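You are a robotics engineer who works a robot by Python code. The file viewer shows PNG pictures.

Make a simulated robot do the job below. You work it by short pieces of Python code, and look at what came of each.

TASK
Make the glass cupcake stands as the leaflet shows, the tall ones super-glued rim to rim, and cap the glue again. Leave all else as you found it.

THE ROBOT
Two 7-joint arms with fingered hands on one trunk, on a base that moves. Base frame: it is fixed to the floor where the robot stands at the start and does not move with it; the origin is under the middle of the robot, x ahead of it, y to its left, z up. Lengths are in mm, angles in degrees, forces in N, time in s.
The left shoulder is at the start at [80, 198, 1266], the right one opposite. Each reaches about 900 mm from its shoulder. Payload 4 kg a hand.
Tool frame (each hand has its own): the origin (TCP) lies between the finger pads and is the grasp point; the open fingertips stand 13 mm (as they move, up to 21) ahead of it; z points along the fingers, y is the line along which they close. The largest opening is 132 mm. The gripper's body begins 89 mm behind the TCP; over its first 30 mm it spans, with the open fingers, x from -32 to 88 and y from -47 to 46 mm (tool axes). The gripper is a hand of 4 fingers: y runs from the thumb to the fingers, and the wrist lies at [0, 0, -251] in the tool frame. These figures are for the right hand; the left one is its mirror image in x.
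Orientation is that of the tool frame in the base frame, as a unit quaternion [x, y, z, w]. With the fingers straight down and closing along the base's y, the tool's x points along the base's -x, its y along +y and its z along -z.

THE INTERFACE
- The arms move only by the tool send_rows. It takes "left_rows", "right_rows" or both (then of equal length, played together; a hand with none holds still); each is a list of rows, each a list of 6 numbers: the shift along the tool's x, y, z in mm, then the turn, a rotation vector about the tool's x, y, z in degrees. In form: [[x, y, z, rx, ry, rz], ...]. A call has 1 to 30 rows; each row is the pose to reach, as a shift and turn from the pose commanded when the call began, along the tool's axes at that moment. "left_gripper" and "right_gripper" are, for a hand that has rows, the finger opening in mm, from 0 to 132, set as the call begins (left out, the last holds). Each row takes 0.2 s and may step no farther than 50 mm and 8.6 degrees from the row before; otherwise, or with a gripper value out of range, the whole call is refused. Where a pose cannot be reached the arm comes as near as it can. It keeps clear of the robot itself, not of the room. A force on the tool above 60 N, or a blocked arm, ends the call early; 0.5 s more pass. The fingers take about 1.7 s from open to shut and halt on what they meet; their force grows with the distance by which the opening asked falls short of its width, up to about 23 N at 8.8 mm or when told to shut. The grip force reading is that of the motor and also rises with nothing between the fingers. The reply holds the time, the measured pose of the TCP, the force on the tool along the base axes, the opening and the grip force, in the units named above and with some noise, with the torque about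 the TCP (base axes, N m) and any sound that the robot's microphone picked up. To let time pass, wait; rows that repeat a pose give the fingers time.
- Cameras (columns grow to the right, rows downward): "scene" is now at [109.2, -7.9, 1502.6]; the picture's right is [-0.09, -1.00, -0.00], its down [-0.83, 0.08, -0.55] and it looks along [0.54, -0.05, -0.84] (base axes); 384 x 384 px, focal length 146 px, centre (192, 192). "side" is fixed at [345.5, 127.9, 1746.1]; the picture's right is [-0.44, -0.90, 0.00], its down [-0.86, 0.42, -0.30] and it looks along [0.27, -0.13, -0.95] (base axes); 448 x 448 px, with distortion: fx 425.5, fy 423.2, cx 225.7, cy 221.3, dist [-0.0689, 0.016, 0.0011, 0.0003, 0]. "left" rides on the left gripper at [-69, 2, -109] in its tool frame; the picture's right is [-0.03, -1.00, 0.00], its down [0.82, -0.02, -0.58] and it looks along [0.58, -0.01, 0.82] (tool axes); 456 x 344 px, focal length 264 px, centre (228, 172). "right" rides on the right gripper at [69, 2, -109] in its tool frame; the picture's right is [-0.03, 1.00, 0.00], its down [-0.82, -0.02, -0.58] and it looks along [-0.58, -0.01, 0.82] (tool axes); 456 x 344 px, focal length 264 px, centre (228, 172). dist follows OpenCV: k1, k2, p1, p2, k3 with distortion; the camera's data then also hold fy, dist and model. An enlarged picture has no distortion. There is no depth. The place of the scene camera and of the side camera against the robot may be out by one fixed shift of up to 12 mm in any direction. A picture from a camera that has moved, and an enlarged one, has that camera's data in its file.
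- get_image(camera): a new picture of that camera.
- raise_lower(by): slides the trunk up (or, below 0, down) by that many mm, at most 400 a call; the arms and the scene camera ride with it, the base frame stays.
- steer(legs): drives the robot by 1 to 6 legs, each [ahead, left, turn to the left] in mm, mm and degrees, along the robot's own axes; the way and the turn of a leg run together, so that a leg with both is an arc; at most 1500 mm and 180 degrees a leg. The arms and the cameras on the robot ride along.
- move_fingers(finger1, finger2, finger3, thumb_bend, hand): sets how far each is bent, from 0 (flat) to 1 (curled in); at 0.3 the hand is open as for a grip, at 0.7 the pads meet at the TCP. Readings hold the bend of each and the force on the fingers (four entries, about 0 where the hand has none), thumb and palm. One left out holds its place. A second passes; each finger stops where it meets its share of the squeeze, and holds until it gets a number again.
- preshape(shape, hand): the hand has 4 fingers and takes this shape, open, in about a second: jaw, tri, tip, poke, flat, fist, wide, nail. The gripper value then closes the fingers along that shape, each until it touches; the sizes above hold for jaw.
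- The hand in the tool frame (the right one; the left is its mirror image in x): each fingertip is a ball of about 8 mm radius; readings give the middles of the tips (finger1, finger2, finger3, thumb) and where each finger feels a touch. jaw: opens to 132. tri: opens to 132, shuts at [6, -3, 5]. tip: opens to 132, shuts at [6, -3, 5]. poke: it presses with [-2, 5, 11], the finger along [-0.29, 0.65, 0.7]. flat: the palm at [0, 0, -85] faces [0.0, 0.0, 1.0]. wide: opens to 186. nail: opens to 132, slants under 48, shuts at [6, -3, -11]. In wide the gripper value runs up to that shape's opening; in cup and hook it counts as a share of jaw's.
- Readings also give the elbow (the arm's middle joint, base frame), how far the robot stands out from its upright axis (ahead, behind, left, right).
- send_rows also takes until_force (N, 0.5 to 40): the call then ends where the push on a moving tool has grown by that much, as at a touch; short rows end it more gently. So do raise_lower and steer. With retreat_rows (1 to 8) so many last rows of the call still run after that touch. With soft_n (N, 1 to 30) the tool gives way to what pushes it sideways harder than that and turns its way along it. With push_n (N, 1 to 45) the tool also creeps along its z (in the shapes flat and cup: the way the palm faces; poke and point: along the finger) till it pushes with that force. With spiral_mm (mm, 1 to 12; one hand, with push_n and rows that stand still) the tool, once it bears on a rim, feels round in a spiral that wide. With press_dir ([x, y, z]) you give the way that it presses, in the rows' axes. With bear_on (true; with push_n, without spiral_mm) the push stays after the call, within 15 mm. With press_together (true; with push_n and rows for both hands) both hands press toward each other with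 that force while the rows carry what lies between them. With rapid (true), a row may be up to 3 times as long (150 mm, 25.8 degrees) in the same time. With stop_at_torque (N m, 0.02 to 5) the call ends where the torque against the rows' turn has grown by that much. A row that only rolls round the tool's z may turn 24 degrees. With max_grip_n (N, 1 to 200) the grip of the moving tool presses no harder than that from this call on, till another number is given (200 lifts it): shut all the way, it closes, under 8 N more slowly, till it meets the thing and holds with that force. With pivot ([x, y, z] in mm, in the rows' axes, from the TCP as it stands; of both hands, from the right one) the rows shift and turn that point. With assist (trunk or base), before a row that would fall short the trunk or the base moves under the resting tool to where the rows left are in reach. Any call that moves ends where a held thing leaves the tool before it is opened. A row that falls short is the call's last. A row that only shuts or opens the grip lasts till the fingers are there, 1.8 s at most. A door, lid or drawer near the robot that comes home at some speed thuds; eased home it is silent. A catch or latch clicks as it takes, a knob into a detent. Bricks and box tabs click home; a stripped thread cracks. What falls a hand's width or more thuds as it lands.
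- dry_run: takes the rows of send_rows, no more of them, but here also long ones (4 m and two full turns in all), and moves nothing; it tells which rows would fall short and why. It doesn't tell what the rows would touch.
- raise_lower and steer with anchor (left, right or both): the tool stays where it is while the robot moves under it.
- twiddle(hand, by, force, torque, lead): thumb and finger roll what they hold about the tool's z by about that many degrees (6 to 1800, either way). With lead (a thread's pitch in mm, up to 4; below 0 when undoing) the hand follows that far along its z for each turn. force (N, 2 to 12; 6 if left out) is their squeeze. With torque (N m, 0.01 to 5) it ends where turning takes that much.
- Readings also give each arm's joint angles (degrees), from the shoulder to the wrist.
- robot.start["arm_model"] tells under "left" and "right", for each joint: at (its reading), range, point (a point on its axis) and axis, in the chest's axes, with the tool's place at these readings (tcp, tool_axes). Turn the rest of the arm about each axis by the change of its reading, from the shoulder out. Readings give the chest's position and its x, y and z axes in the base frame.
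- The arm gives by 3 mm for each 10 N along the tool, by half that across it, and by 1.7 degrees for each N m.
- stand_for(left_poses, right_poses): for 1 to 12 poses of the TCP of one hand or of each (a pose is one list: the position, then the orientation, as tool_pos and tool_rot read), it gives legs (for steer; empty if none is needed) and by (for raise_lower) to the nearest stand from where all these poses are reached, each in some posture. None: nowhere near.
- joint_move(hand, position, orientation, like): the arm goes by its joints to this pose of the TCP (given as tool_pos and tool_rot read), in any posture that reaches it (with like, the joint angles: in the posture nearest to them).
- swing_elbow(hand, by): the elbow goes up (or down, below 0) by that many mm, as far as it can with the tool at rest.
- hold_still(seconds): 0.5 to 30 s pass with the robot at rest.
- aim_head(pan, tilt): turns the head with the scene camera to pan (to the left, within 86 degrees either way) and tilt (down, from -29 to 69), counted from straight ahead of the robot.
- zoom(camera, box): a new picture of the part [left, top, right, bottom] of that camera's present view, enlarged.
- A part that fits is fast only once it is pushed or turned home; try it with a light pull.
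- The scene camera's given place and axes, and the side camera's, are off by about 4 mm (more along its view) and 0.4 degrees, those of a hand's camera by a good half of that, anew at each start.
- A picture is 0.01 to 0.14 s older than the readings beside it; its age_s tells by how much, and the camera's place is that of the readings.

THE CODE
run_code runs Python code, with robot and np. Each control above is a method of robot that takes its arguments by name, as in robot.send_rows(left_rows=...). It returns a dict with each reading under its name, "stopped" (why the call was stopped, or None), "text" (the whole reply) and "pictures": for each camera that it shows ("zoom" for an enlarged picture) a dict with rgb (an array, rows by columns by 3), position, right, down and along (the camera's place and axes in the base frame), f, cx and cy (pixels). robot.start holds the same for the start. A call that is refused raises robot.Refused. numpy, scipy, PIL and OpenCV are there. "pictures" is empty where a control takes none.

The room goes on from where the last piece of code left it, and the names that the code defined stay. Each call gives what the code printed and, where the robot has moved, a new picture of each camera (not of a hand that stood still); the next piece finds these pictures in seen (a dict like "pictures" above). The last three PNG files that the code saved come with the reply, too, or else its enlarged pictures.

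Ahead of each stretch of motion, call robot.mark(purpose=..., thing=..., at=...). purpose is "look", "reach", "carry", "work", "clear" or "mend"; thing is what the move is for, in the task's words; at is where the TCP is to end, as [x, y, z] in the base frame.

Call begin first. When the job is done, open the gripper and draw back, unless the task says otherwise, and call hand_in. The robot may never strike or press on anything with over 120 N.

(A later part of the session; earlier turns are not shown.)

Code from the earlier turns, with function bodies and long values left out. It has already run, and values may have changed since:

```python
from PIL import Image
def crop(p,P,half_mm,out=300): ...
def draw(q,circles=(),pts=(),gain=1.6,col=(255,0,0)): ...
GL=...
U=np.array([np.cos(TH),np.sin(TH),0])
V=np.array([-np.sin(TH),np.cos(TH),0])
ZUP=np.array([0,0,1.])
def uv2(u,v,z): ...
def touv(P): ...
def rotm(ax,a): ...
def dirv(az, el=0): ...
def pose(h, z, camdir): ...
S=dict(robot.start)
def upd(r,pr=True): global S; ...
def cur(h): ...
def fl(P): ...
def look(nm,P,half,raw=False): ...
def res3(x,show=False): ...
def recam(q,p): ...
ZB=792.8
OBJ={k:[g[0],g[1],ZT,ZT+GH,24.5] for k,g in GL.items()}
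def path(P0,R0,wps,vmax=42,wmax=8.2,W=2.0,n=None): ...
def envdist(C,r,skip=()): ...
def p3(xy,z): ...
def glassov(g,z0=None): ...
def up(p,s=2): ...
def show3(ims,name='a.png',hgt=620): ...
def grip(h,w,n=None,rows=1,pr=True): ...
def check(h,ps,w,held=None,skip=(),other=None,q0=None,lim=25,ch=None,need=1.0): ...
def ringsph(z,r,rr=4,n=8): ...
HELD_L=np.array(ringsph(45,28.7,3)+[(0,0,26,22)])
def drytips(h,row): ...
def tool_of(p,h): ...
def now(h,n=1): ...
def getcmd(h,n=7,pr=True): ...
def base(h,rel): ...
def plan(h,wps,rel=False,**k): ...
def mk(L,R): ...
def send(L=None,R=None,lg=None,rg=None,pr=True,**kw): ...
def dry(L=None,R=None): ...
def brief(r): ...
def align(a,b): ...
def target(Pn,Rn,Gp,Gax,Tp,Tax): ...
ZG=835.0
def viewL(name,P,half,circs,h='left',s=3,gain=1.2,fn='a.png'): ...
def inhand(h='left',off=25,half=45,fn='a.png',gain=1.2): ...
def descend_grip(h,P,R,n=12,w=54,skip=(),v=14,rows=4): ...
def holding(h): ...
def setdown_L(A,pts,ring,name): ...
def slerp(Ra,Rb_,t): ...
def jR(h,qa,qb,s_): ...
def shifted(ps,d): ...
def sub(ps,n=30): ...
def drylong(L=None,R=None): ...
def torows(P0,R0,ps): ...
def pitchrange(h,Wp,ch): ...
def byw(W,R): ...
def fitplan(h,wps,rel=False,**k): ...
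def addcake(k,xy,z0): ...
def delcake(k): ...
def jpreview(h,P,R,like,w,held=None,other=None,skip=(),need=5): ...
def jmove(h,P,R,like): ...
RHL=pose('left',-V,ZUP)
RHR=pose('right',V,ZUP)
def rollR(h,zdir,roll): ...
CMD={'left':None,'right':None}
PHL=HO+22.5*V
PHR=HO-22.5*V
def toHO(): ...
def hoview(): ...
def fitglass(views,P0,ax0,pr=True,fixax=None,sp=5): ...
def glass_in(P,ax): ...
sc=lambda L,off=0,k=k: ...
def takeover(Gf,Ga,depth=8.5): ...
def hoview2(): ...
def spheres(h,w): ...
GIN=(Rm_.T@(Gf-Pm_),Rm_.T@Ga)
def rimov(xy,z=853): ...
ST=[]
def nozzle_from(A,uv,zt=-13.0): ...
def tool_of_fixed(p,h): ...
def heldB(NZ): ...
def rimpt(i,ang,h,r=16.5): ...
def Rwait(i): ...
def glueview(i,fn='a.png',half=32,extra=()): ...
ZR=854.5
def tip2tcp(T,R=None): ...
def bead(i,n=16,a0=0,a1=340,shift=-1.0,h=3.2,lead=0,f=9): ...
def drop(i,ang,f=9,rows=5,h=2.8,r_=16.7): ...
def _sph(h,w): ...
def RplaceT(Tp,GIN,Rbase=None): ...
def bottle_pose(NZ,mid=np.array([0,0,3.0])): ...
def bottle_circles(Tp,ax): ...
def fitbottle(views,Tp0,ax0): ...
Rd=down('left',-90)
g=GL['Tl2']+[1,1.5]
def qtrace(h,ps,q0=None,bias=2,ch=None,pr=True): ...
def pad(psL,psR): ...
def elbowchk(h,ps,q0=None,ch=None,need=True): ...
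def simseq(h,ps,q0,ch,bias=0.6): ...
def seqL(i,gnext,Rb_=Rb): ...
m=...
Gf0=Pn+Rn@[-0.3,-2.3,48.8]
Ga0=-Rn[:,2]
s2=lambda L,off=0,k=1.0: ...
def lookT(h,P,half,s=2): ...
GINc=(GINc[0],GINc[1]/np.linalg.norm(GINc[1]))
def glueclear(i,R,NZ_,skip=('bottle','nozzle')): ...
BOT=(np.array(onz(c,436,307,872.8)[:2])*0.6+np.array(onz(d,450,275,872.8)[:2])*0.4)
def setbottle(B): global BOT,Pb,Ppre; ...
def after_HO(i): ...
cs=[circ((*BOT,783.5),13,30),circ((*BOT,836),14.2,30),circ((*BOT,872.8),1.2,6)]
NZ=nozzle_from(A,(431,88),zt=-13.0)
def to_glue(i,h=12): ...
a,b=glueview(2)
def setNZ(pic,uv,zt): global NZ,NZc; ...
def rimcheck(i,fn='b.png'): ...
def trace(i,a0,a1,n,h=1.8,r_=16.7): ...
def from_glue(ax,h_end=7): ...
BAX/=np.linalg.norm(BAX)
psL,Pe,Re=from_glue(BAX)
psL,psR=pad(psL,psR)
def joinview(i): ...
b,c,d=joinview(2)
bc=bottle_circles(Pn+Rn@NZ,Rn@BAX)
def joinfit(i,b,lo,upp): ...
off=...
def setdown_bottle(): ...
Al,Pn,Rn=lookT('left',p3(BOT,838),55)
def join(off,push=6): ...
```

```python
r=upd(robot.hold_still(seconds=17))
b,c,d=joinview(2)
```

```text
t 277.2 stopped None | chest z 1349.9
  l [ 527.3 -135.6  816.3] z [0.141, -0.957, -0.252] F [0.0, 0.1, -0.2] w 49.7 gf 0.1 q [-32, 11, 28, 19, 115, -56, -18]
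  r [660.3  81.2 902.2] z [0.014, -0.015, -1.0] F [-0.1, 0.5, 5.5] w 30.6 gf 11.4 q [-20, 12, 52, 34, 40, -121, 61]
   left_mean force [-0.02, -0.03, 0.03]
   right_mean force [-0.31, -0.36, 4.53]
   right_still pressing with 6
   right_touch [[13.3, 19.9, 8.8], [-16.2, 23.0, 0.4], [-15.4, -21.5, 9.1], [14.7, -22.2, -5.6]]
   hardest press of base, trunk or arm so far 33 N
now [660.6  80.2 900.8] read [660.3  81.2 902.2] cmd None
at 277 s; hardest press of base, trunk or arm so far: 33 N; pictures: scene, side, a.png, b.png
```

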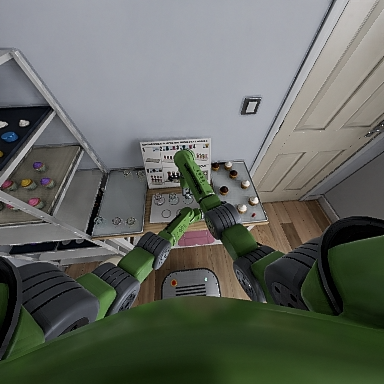

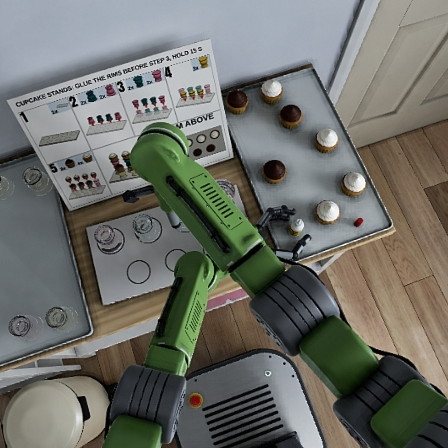

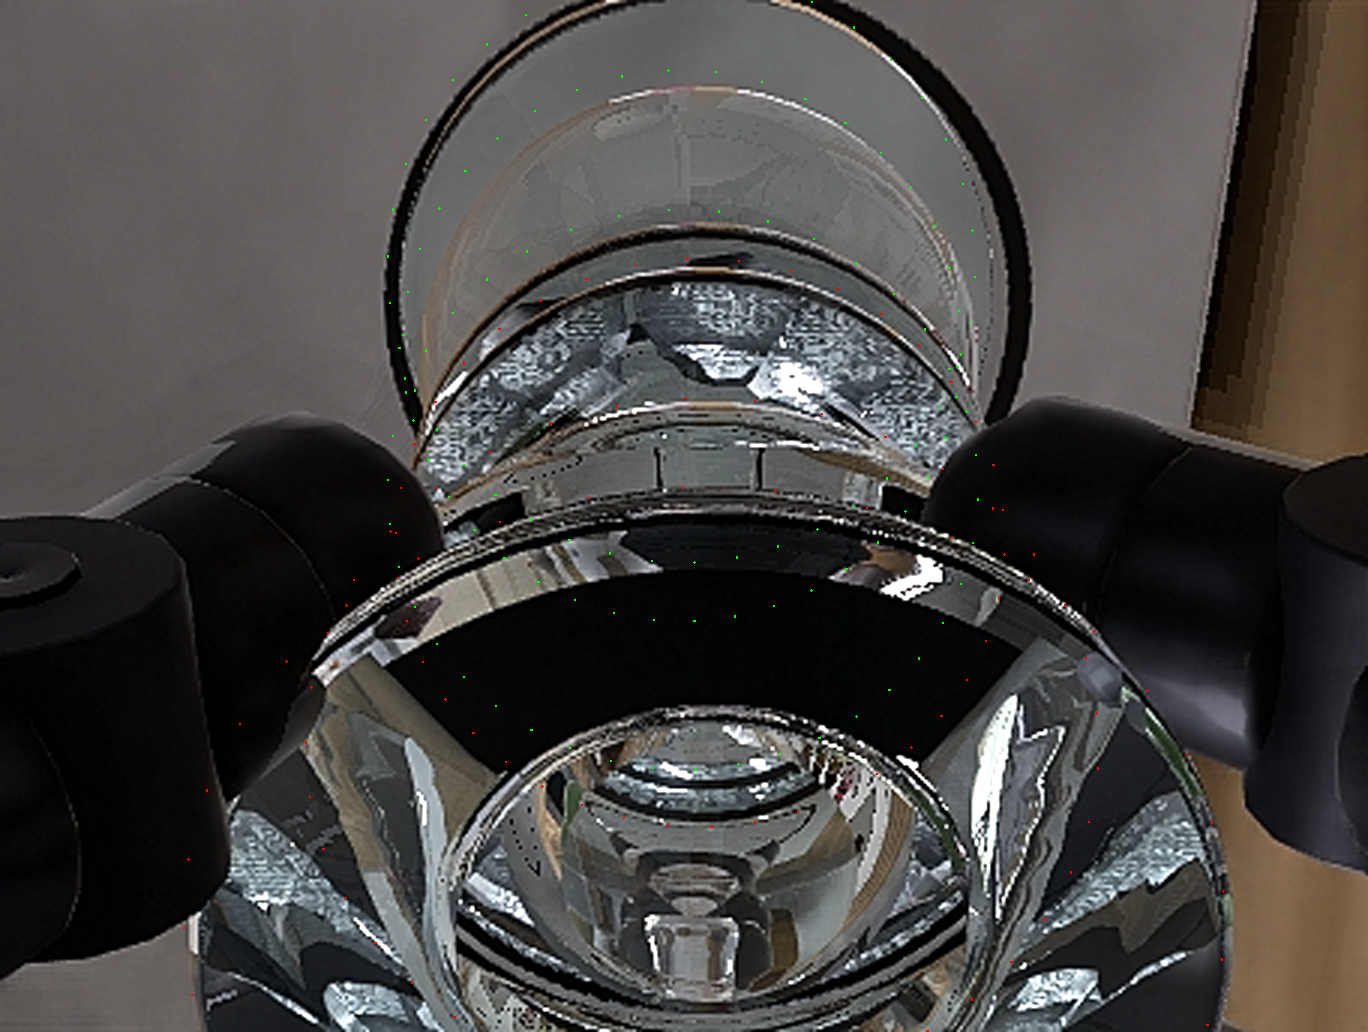

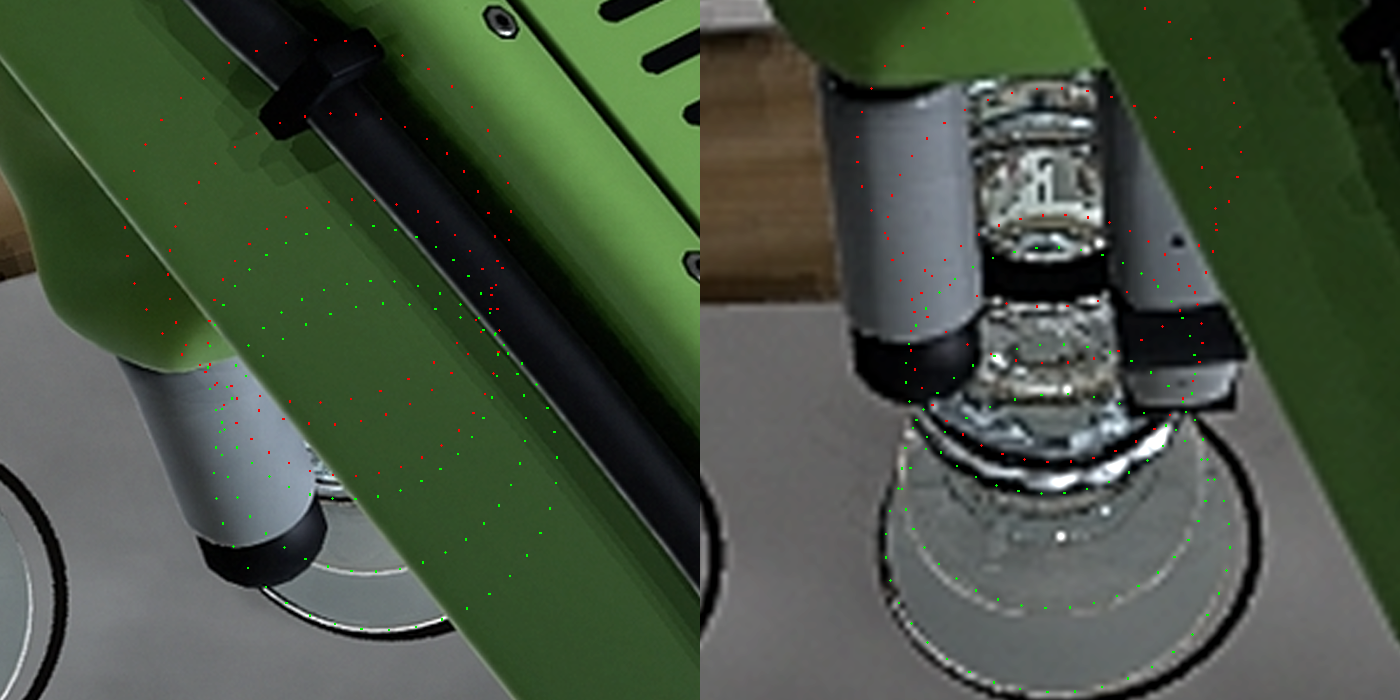

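```python
def pullcheck(i):
    P0=cur('right')[0]
    robot.mark(purpose='work',thing='glued stand, light pull to check the joint',at=fl(P0+[0,0,2]))
    upd(robot.send_rows(right_rows=[[0,0,-1.7,0,0,0],[0,0,-3.5,0,0,0],[0,0,-5,0,0,0]]+[[0,0,-5,0,0,0]]*3)); CMD['right']=None
    F=S['right_mean force']; print('pull',F,cur('right')[0]-P0)
    assert F[2]<-2.8,'joint?'
    robot.mark(purpose='carry',thing='glued stand back on its ring',at=fl(P0))
    upd(robot.send_rows(right_rows=[[0,0,1.4,0,0,0],[0,0,2.8,0,0,0],[0,0,4.2,0,0,0]],until_force=3.5))
    robot.mark(purpose='clear',thing='glued stand',at=fl(P0))
    grip('right',66); CMD['right']=None
    OBJ['T%d'%i]=[*ST[i],ZR,ZR+60,25]; OBJ['T%df'%i]=[*ST[i],ZR+53,ZR+60,29.5]
pullcheck(2)
def to_next(g):
    PL0,RL0=base('left',False); PR0,RR0=base('right',False); zl=RL0[:,2]
    psL=fitplan('left',[(PL0-30*zl+[0,0,6],RL0,14),(PL0-70*zl+[0,0,26],RL0,30),(uv2(528,150,905),pose('left',dirv(-88,-45),ZUP),44),(uv2(575,420,935),pose('left',dirv(-90,-82),ZUP),46),(p3(g,893),Rd,40),(p3(g,868),Rd,14)])
    psR=fitplan('right',[(PR0+[0,0,42],RR0,9),(PR0+[0,0,85]-10*V,RR0,9),(PHR-45*V,RHR,20)])
    return pad(psL,psR)
g=GL['Tf']+[1,2.5]
psL,psR=to_next(g)
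check('left',psL,52,other=('right',66,psR),need=None); check('right',psR,66,other=('left',52,psL),need=None)
Q,m=elbowchk('left',psL,need=False); print(np.round(m)); elbowchk('right',psR,need=False); t=dry(L=psL,R=psR)
```

```text
t 278.6 stopped None | chest z 1347.6
  l [ 527.7 -135.7  816.1] z [0.141, -0.957, -0.252] F [-0.9, -0.5, 0.1] w 49.7 gf 0.2 q [-32, 11, 28, 19, 115, -56, -18]
  r [660.7  81.6 902.7] z [0.008, -0.012, -1.0] F [-0.2, 0.3, -4.0] w 30.3 gf 11.9 q [-20, 12, 52, 34, 41, -121, 61]
   left_mean force [-0.2, -0.05, -0.13]
   right_mean force [0.06, 0.01, -2.61]
   right_touch [[13.2, 20.4, 9.7], [-17.4, 22.9, -0.3], [-15.7, -21.3, 7.6], [14.8, -22.4, -5.5]]
   hardest press of base, trunk or arm so far 33 N
pull [0.06, 0.01, -2.61] [0.4 0.4 0.5]
Traceback (most recent call last):
  File "code133", line 12, in <module>
    pullcheck(2)
    ~~~~~~~~~^^^
  File "code133", line 6, in pullcheck
    assert F[2]<-2.8,'joint?'
           ^^^^^^^^^
AssertionError: joint?
at 279 s; hardest press of base, trunk or arm so far: 33 N; pictures: scene, side
```

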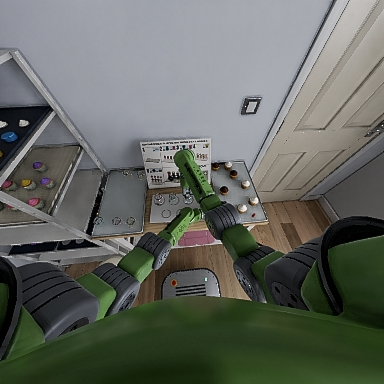

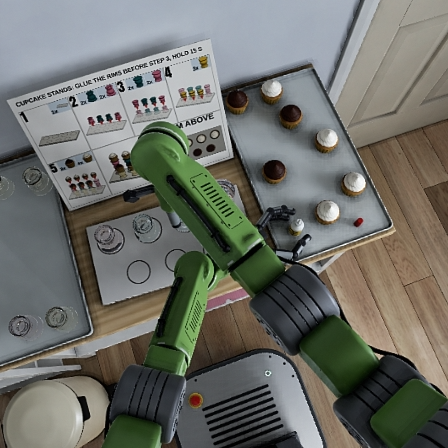

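```python
r=upd(robot.hold_still(seconds=0.6)); print(S['right_mean force'])
```

```text
t 279.2 stopped None | chest z 1347.6
  l [ 527.7 -135.6  816.1] z [0.141, -0.957, -0.252] F [0.0, 0.2, -0.2] w 49.7 gf 0.0 q [-32, 11, 28, 19, 115, -56, -18]
  r [660.8  81.7 902.8] z [0.008, -0.012, -1.0] F [-0.5, 0.5, -3.9] w 30.3 gf 12.0 q [-20, 12, 52, 34, 41, -121, 61]
   left_mean force [0.22, 0.16, -0.16]
   right_mean force [0.26, -0.05, -3.37]
   right_touch [[14.0, 20.9, 9.0], [-16.9, 22.8, 0.0], [-15.0, -20.9, 8.7], [15.1, -22.2, -5.5]]
   hardest press of base, trunk or arm so far 33 N
[0.26, -0.05, -3.37]
at 279 s; hardest press of base, trunk or arm so far: 33 N; pictures: scene, side
```

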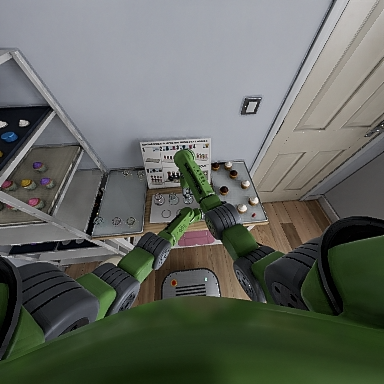

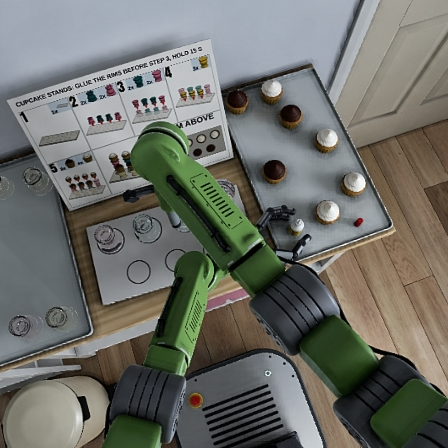

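```python
def pull(i):
    P0=cur('right')[0]
    robot.mark(purpose='work',thing='glued stand, light pull to check the joint',at=fl(P0+[0,0,2]))
    upd(robot.send_rows(right_rows=[[0,0,-3,0,0,0],[0,0,-6,0,0,0]]+[[0,0,-6,0,0,0]]*5)); CMD['right']=None
    F=S['right_mean force']; print('pull',F,cur('right')[0]-P0); return F[2]<-2.7
def release(i):
    P0=cur('right')[0]
    robot.mark(purpose='carry',thing='glued stand back on its ring',at=fl(P0-[0,0,1]))
    upd(robot.send_rows(right_rows=[[0,0,1.4,0,0,0],[0,0,2.8,0,0,0],[0,0,4.2,0,0,0],[0,0,5.2,0,0,0]],until_force=3.2))
    robot.mark(purpose='clear',thing='glued stand',at=fl(P0))
    grip('right',66); CMD['right']=None
    OBJ['T%d'%i]=[*ST[i],ZR,ZR+60,25]; OBJ['T%df'%i]=[*ST[i],ZR+53,ZR+60,29.5]
release(2)
def to_next(g):
    PL0,RL0=base('left',False); PR0,RR0=base('right',False); zl=RL0[:,2]
    psL=fitplan('left',[(PL0-30*zl+[0,0,6],RL0,14),(PL0-70*zl+[0,0,26],RL0,30),(uv2(528,150,905),pose('left',dirv(-88,-45),ZUP),44),(uv2(575,420,935),pose('left',dirv(-90,-82),ZUP),46),(p3(g,893),Rd,40),(p3(g,868),Rd,14)])
    psR=fitplan('right',[(PR0+[0,0,42],RR0,9),(PR0+[0,0,85]-10*V,RR0,9),(PHR-45*V,RHR,20)])
    return pad(psL,psR)
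g=GL['Tf']+[1,2.5]
psL,psR=to_next(g)
check('left',psL,52,other=('right',66,psR),need=None); check('right',psR,66,other=('left',52,psL),need=None)
Q,m=elbowchk('left',psL,need=False); print(np.round(m)); elbowchk('right',psR,need=False); t=dry(L=psL,R=psR)
```

```text
t 280.6 stopped stopped in row 4 (right hand): the force on the tool changed by as much as was asked; the commanded pose now lies on the row's line, as far along as the tool got | chest z 1347.6
  l [ 527.6 -135.6  816.1] z [0.141, -0.957, -0.252] F [0.1, 0.1, -0.1] w 49.7 gf 0.1 q [-32, 11, 28, 19, 115, -56, -18]
  r [662.   81.7 901.9] z [0.008, -0.015, -1.0] F [0.1, -0.2, -1.4] w 30.3 gf 12.1 q [-20, 13, 52, 34, 40, -121, 61]
   right_touch [[13.8, 19.9, 9.0], [-15.3, 22.8, 1.0], [-14.7, -20.8, 7.9], [15.3, -22.2, -5.8]]
   hardest press of base, trunk or arm so far 33 N
   stopped in row 4 (right hand) the force on the tool changed by as much as was asked; the commanded pose now lies on the row's line, as far along as the tool got
t 281.9 stopped None | chest z 1347.7
  l [ 527.5 -135.6  816.1] z [0.141, -0.957, -0.252] F [-0.3, 0.0, -0.7] w 49.7 gf 0.1 q [-32, 11, 28, 19, 115, -56, -18]
  r [662.1  81.8 902.1] z [0.009, -0.014, -1.0] F [1.1, -0.4, 0.1] w 66.3 gf 0.2 q [-20, 12, 52, 34, 41, -121, 61]
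   left_mean force [0.07, 0.17, 0.26]
   right_mean force [0.15, -0.01, -0.34]
   hardest press of base, trunk or arm so far 33 N
   tips [[18.2, 40.8, 5.3], [-18.1, 41.4, 4.8], [-18.3, -41.2, 4.1], [18.2, -41.2, 5.2]] ff [0.0, 0.0, 0.0, 0.0, 0.0, 0.0]
   left cmd [ 527.1 -135.7  815.5] meas-cmd [0.4 0.1 0.6] rot [0.01, -0.04, -0.06]
   right cmd [661.4  80.6 902.3] meas-cmd [ 0.7  1.2 -0.2] rot [0.02, 0.1, -0.16]
 check left 24 rows; ik (0.0, 0.0, 23) q [  36.     1.5   53.3   43.3   41.7 -121.4    5.5] {'table': (5.8, 0, 10), 'board': (15.8, 0, 14), 'lips': (5.3, 0, 12), 'shelf': (2.6, 22, 25), 'Tf': (15.7, 23, 0), 'bottle': (9.9, 0, 5), 'nozzle': (18.3, 1, 5), 'otherhand': (12.9, 8, 7)}
 check right 24 rows; ik (0.0, 0.0, 23) q [  15.7    0.8   52.8   26.4  136.4 -133.2   38.7] {'T2': (9.9, 1, 5), 'T2f': (5.4, 1, 5), 'otherhand': (12.9, 8, 10)}
    left minJ2 -35 at 8; trunk margin -5 at 11 [-8.0, 194.0, -144.0] |J6|min 56 end [36, -1, 66, 29, 37, -114, 1]
[50. 51. 51. 50. 45. 36. 25. 15.  6.  0. -4. -5. -3.  0.  3.  4.  5.  9. 17. 27. 39. 45. 46. 47.]
    right minJ2 -5 at 17; trunk margin 38 at 17 [63.0, 194.0, -167.0] |J6|min 122 end [16, 0, 57, 20, 136, -133, 36]
 dry: every row is in reach
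at 282 s; hardest press of base, trunk or arm so far: 33 N; pictures: scene, right, side
```

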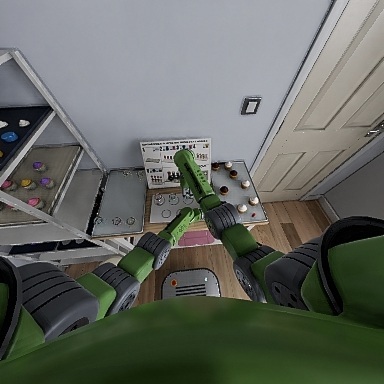

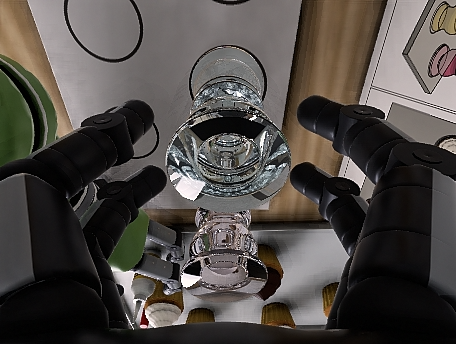

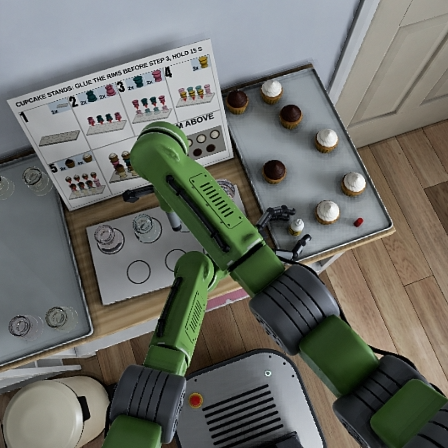

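```python
Rd6=rotm(U,np.radians(6))@Rd
print(touv(Rd6[:,2]))
def to_next(g,Re):
    PL0,RL0=base('left',False); PR0,RR0=base('right',False); zl=RL0[:,2]; Pq=p3(g,ZG)-33*Re[:,2]
    psL=fitplan('left',[(PL0-30*zl+[0,0,6],RL0,14),(PL0-70*zl+[0,0,24],pose('left',dirv(-86,-16),ZUP),30),(uv2(522,120,880),pose('left',dirv(-99,-28),ZUP),42),(uv2(570,330,912),pose('left',dirv(-103,-48),ZUP),44),(uv2(585,520,925),pose('left',dirv(-96,-78),ZUP),44),(Pq+[0,0,25],Re,40),(Pq,Re,14)])
    psR=fitplan('right',[(PR0+[0,0,42],RR0,9),(PR0+[0,0,85]-10*V,RR0,12),(PHR-45*V,RHR,20)])
    return pad(psL,psR)
psL,psR=to_next(g,Rd6)
check('left',psL,52,other=('right',66,psR),need=None); check('right',psR,66,other=('left',52,psL),need=None)
Q,m=elbowchk('left',psL,need=False); print(np.round(m)); elbowchk('right',psR,need=False); t=dry(L=psL,R=psR)
```

```text
[ 0.   0.1 -1. ]
 check left 24 rows; ik (0.0, 0.0, 23) q [  32.9   -1.5   50.7   51.5   36.  -120.2    7.1] {'table': (5.9, 0, 10), 'board': (15.8, 0, 14), 'lips': (5.3, 0, 12), 'Tf': (14.7, 23, 0), 'bottle': (9.9, 0, 5), 'nozzle': (18.4, 1, 5)}
 check right 24 rows; ik (0.0, 0.0, 23) q [  15.7    0.9   51.9   27.5  136.5 -133.3   39.1] {'T2': (9.9, 1, 5), 'T2f': (5.4, 1, 5)}
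    left minJ2 -15 at 7; trunk margin 24 at 9 [37.0, 196.0, -163.0] |J6|min 56 end [33, -4, 59, 43, 34, -116, 5]
[50. 51. 51. 50. 46. 41. 34. 29. 26. 24. 26. 31. 37. 39. 38. 39. 41. 41. 38. 36. 35. 37. 38. 38.]
    right minJ2 -5 at 16; trunk margin 38 at 16 [63.0, 194.0, -167.0] |J6|min 122 end [16, 0, 57, 20, 136, -133, 36]
 dry: every row is in reach
at 282 s; hardest press of base, trunk or arm so far: 33 N; pictures: scene, side
```

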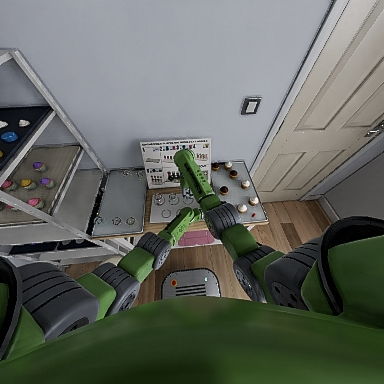

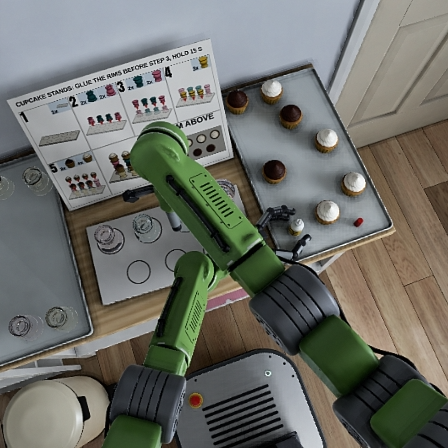

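```python
robot.mark(purpose='reach',thing='second teal glass for the top of a stand',at=fl(psL[-1][0]))
r=send(L=psL,R=psR,lg=52)
A=viewL('',p3(g,825),50,glassov(g),s=2)
Cc=p3((ST[2]+ST[3])/2,860)
c=crop(look('side',Cc,110),Cc,110,800); d=crop(look('scene',Cc,110),Cc,110,800)
show3([draw(x,gain=1.3) for x in (c,d)],'b.png',800)
```

```text
t 287.7 stopped None | chest z 1347.2
  l [610.9 589.  867.4] z [0.006, 0.102, -0.995] F [1.1, 0.2, -1.0] w 49.7 gf 0.1 q [33, -6, 63, 39, 33, -114, 4]
  r [ 609.    48.1 1019.8] z [0.0, 1.0, 0.0] F [0.6, -0.9, 0.5] w 65.9 gf 0.0 q [16, 0, 58, 20, 136, -133, 36]
   hardest press of base, trunk or arm so far 33 N
at 288 s; hardest press of base, trunk or arm so far: 33 N; pictures: scene, right, left, side, a.png, b.png
```

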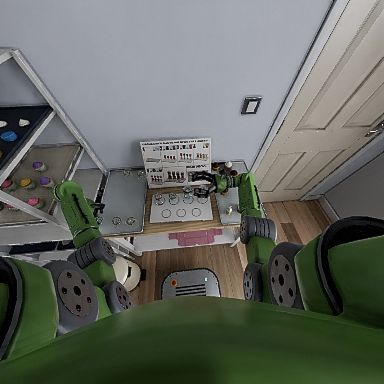

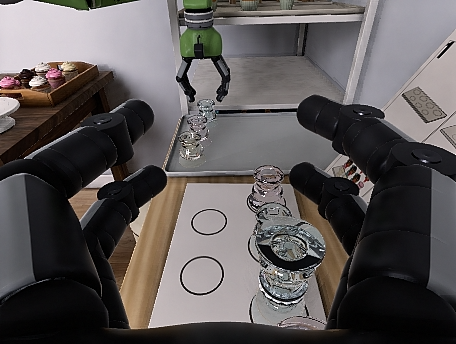

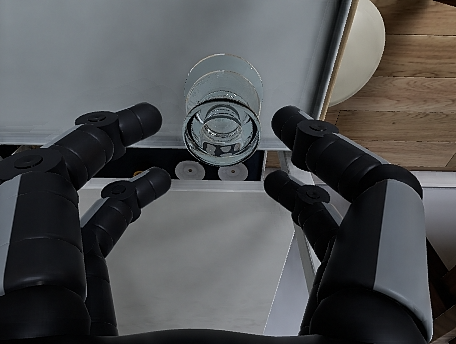

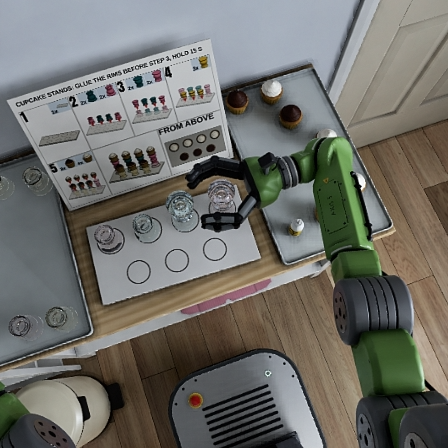

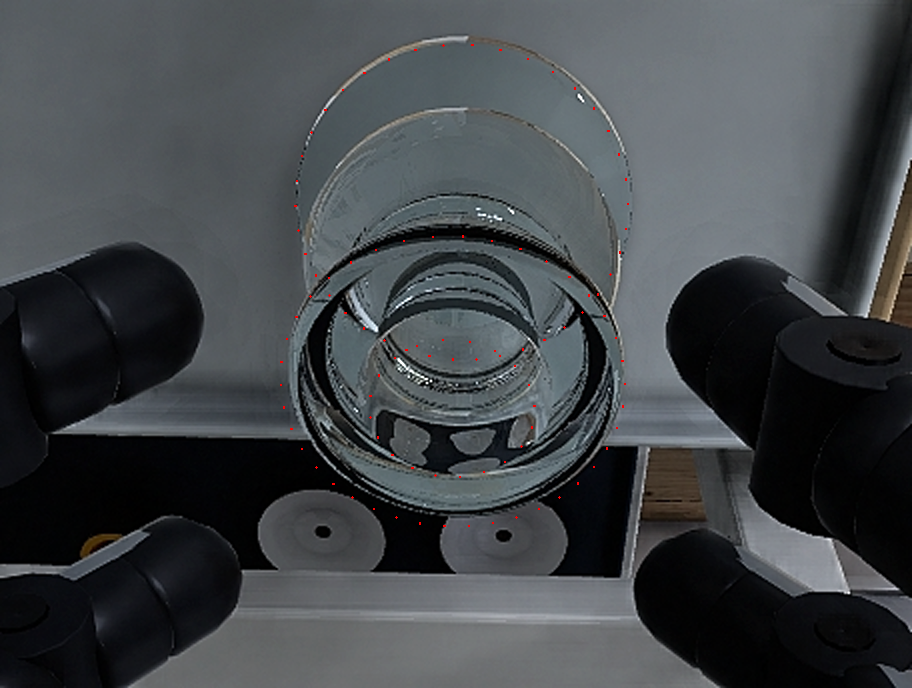

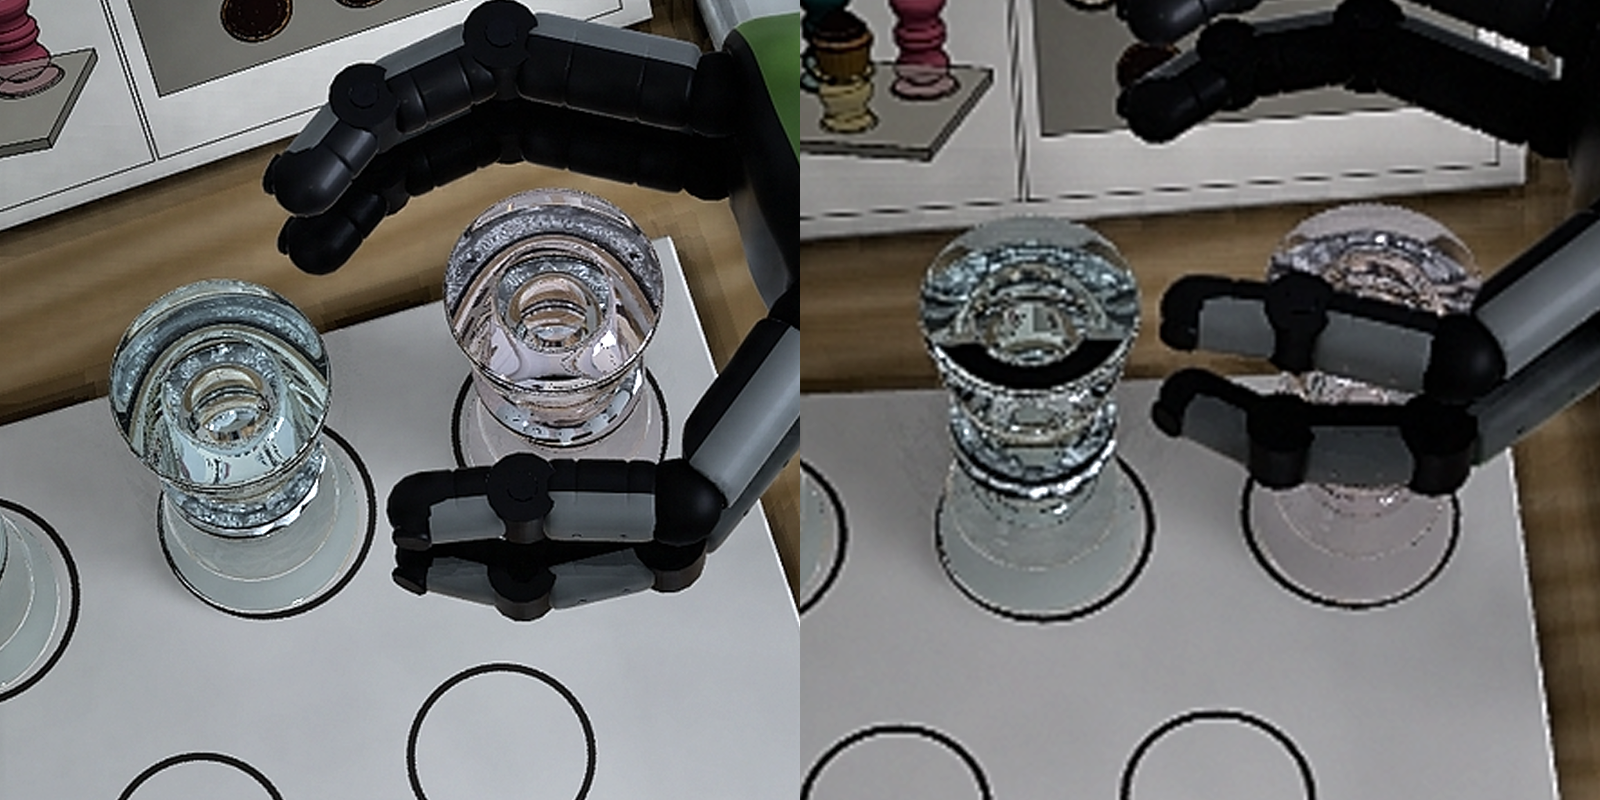

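```python
g2=g-1.0*V[:2]
robot.mark(purpose='reach',thing='second teal glass',at=fl(p3(g2,ZG)))
descend_grip('left',p3(g2,ZG),Rd6,w=52,skip=('Tf',)); assert holding('left')
del OBJ['Tf']
def toHO():
    P0,R0=base('left',False)
    return fitplan('left',[(P0+[0,0,76]-3*V,R0,22),((P0+PHL)/2*[1,1,0]+[0,0,972]+12*U,pose('left',dirv(-90,-48),ZUP),40),(PHL,RHL,36)])
ps=toHO(); check('left',ps,24,HELD_L,other=('right',66,[cur('right')]),need=4); elbowchk('left',ps); t=dry(L=ps); assert 'every row' in t
robot.mark(purpose='carry',thing='teal glass, to be turned over by a hand-over',at=fl(PHL))
r=send(L=ps); assert holding('left')
def hov():
    global a,b,c,d,Gf0,Ga0
    a,b,c,d=hoview(); Pn,Rn=now('left'); Gf0=Pn+Rn@[2,-1.8,48.3]; Ga0=-Rn[:,2]
    gm=glass_in(Gf0,Ga0); print(Pn,Gf0,Ga0)
    Image.fromarray(draw(a,gm,gain=1.3)).save('a.png'); show3([draw(x,gm,gain=1.3) for x in (c,d)],'b.png',688)
hov()
```

```text
check left 5 rows; ik (0.0, 0.0, 4) q [  32.9   -3.4   57.    38.8   29.6 -108.1    1.5] {}
t 291.3 stopped None | chest z 1347.2
  l [611.1 591.4 835.3] z [0.006, 0.102, -0.995] F [-0.3, -0.3, 0.8] w 21.8 gf 9.3 q [33, -3, 56, 40, 30, -108, 1]
  r [ 609.1   48.1 1019.8] z [0.002, 1.0, -0.002] F [-0.2, 0.5, -0.4] w 65.9 gf 0.1 q [16, 0, 58, 20, 136, -133, 36]
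   left_mean force [-0.24, -0.14, 0.08]
   left_touch [[-14.6, 12.7, 10.6], [15.0, 13.5, 0.6], [15.4, -16.4, 3.5], [-15.3, -16.2, 0.0]]
   right_mean force [0.04, 0.18, 0.04]
   hardest press of base, trunk or arm so far 33 N
   tips [[-17.8, 15.0, 3.5], [17.8, 15.9, 5.5], [17.9, -20.2, 4.5], [-19.2, -16.6, 4.6]] ff [6.3, 7.0, 6.5, 0.0, 6.4, 0.0]
 check left 18 rows; ik (0.0, 0.0, 17) q [   9.4   -2.7   59.3   21.8  130.9 -123.5   31.1] {'table': (7.7, 0, 31)}
    left minJ2 -7 at 4; trunk margin 31 at 4 [62.0, 188.0, -167.0] |J6|min 110 end [9, -1, 70, 2, 129, -123, 23]
 dry: every row is in reach
t 295.4 stopped None | chest z 1346.4
  l [ 620.2  136.5 1018.9] z [0.002, -1.0, -0.004] F [-0.3, 0.6, -1.8] w 19.6 gf 11.9 q [10, -2, 70, 3, 130, -123, 24]
  r [ 607.9   46.8 1021.2] z [0.002, 1.0, 0.0] F [0.2, 1.7, 0.4] w 65.9 gf 0.1 q [16, -1, 59, 20, 136, -133, 36]
   left_touch [[-14.6, 13.3, 10.6], [14.7, 13.5, 1.8], [14.8, -16.8, 10.0], [-15.9, -15.6, -4.0]]
   hardest press of base, trunk or arm so far 33 N
[ 621.6  136.1 1020. ] [ 614.5   88.3 1017.9] [0.1 1.  0. ]
at 295 s; hardest press of base, trunk or arm so far: 33 N; pictures: scene, right, left, side, a.png, b.png
```

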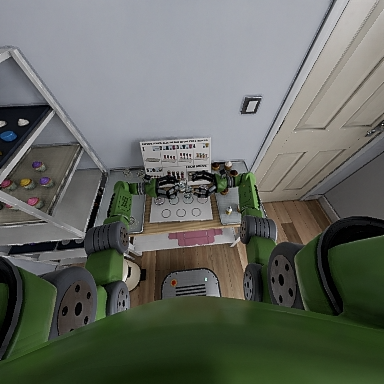

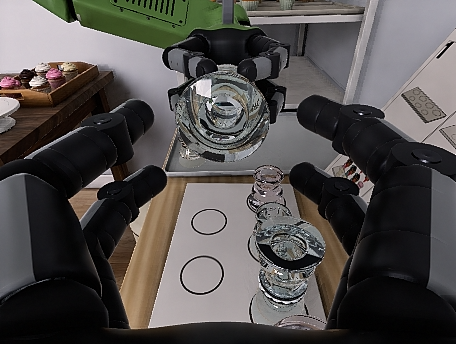

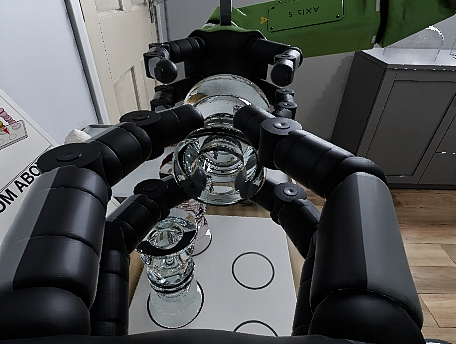

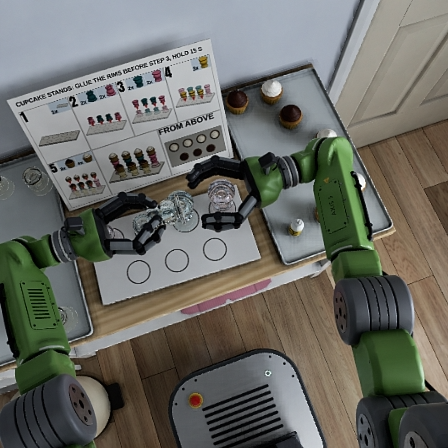

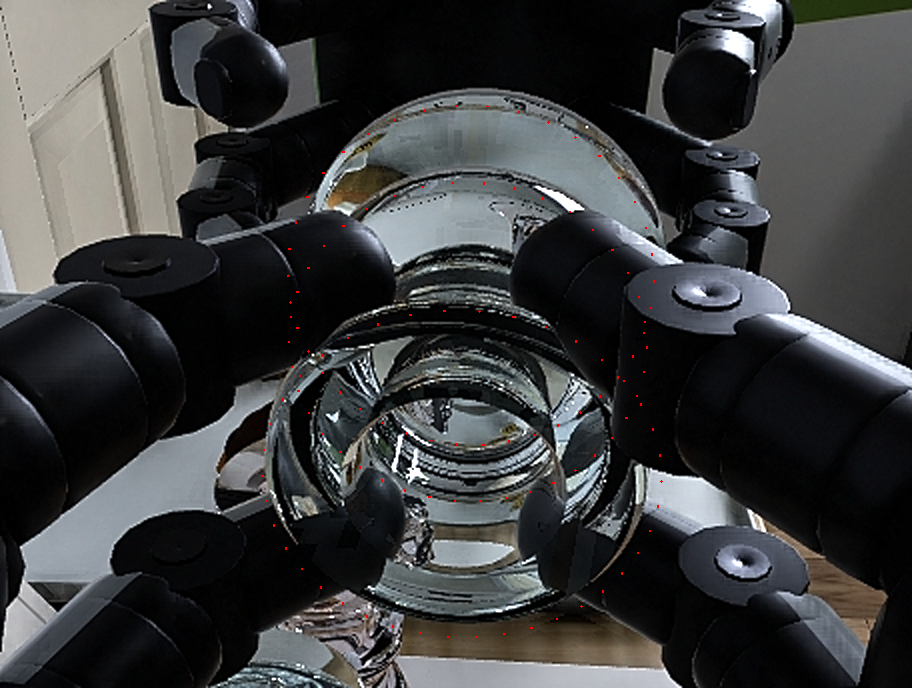

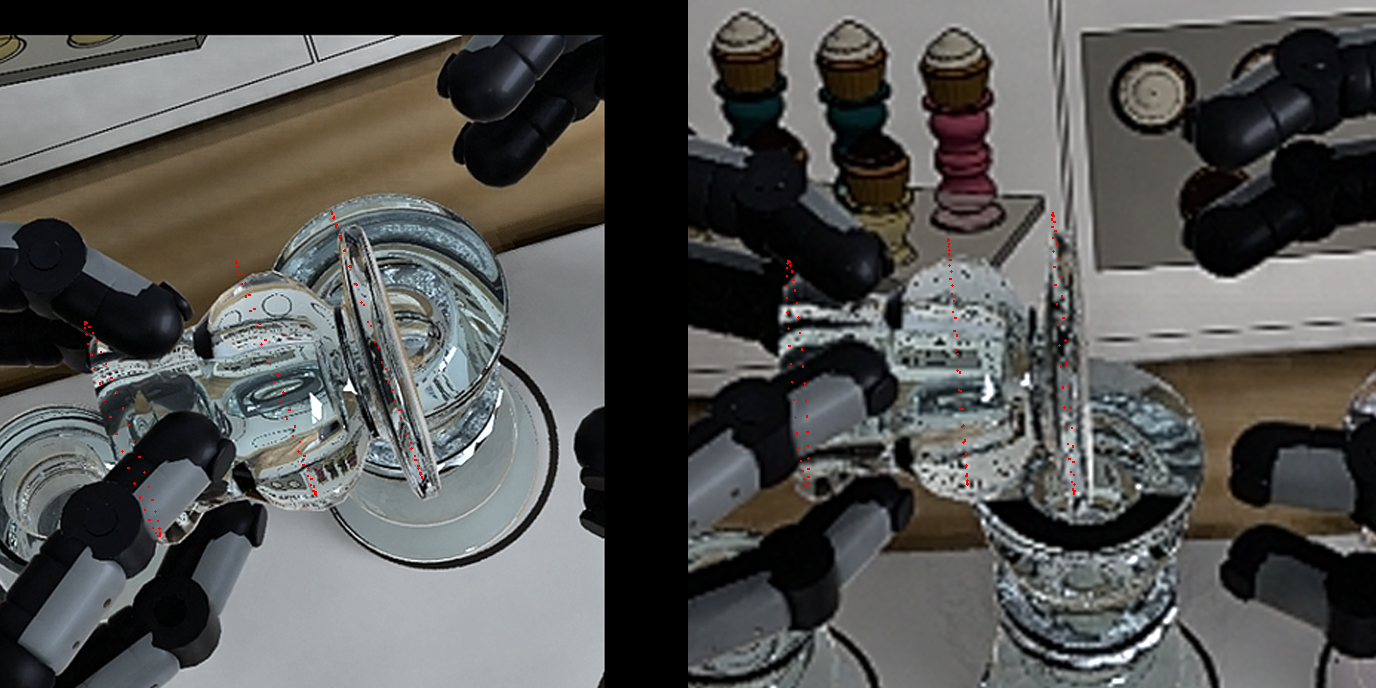

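```python
va=(a,{'foot':[(487,88),(390,117),(315,202),(590,122),(662,225)],'rim':[(267,460),(300,555),(460,622),(610,560),(648,470)]})
vc=(c,{'foot':[(350,226),(429,497)],'belly':[(258,271),(315,512)],'rim':[(170,543)]})
vd=(d,{'foot':s2([(1062,230),(1083,510)],688),'belly':s2([(955,257),(975,500)],688),'rim':s2([(812,500)],688)})
Gf,Ga=fitglass([va,vc,vd],Gf0,Ga0); Pn,Rn=now('left'); print(Rn.T@(Gf-Pn),np.round(Rn.T@Ga,3).tolist())
gm=glass_in(Gf,Ga); show3([draw(x,gm,gain=1.3) for x in (a,c,d)],'c.png',688)
assert np.linalg.norm(Gf-Gf0)<8
robot.mark(purpose='reach',thing='teal glass, hand-over to turn it upside down',at=fl(Gf+8.5*Ga))
takeover(Gf,Ga); assert holding('right')
robot.mark(purpose='clear',thing='teal glass, handed over',at=fl(PHL))
grip('left',56)
def hov2():
    global b,c,d,Pn,Rn
    c,d=hoview2(); Pn,Rn=now('right'); b,Pn,Rn=lookT('right',Pn+Rn@[0,0,15],48)
    show3([draw(x,glass_in(Pn+Rn@GIN[0],Rn@GIN[1]),gain=1.3) for x in (c,d)],'b.png',800); Image.fromarray(draw(b,glass_in(Pn+Rn@GINc[0],Rn@GINc[1]),gain=1.3)).save('a.png')
hov2()
```

```text
foot [ 610.3   88.2 1020.1] axis [0.164, 0.979, -0.123] res [ 1.2  1.   1.3 -0.1 -2.3  2.8  0.1 -3.2 -4.1 -0.1 -0.3  0.6  0.1  0.4  0.3 -0.6  0.6 -0.9  0.4  0.2]
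[-0.1 -6.  48.9] [0.124, 0.057, -0.991]
 target [ 611.7   96.5 1019. ] got [ 611.4   95.5 1019.8]
t 299.6 stopped None | chest z 1346.4
  l [ 620.6  136.1 1018.7] z [0.003, -1.0, -0.001] F [0.2, -1.4, -2.0] w 19.5 gf 11.9 q [10, -2, 70, 3, 130, -123, 24]
  r [ 611.4   95.6 1019.9] z [0.055, 0.992, -0.115] F [-0.6, 0.4, -0.7] w 31.3 gf 8.2 q [10, -12, 67, 30, 122, -118, 33]
   left_mean force [0.2, -0.27, -1.55]
   left_touch [[-14.0, 13.5, 10.8], [14.4, 14.2, 2.8], [14.9, -17.7, 9.3], [-15.0, -16.4, 1.5]]
   right_mean force [-0.16, 0.36, 0.17]
   right_touch [[15.3, 17.8, 6.9], [-15.5, 23.0, -1.7], [-15.5, -22.4, -1.1], [15.4, -19.5, 1.1]]
   hardest press of base, trunk or arm so far 33 N
   tips [[18.7, 22.0, 5.2], [-17.9, 22.1, 3.3], [-18.1, -20.7, 5.3], [18.9, -23.4, 4.9]] ff [6.6, 7.0, 6.7, 0.0, 7.7, 0.1]
t 301.1 stopped None | chest z 1346.4
  l [ 620.6  136.4 1019.1] z [0.001, -1.0, -0.001] F [0.8, 0.4, -0.1] w 55.8 gf 0.1 q [10, -2, 70, 3, 130, -123, 24]
  r [ 611.4   95.3 1019.5] z [0.052, 0.992, -0.118] F [-0.5, -0.6, 0.3] w 30.8 gf 8.4 q [10, -12, 67, 30, 122, -118, 33]
   left_mean force [0.01, -0.36, -1.14]
   right_mean force [-0.23, 0.61, 0.24]
   right_touch [[16.4, 18.9, 6.0], [-16.0, 21.8, 0.7], [-15.8, -20.0, 2.0], [16.5, -21.5, -1.5]]
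   hardest press of base, trunk or arm so far 33 N
   tips [[-18.3, 35.5, 4.6], [17.9, 36.0, 5.4], [18.8, -37.1, 5.2], [-19.0, -36.3, 5.7]] ff [0.1, 0.1, 0.0, 0.0, 0.1, 0.1]
at 301 s; hardest press of base, trunk or arm so far: 33 N; pictures: scene, right, left, side, c.png, b.png, a.png
```

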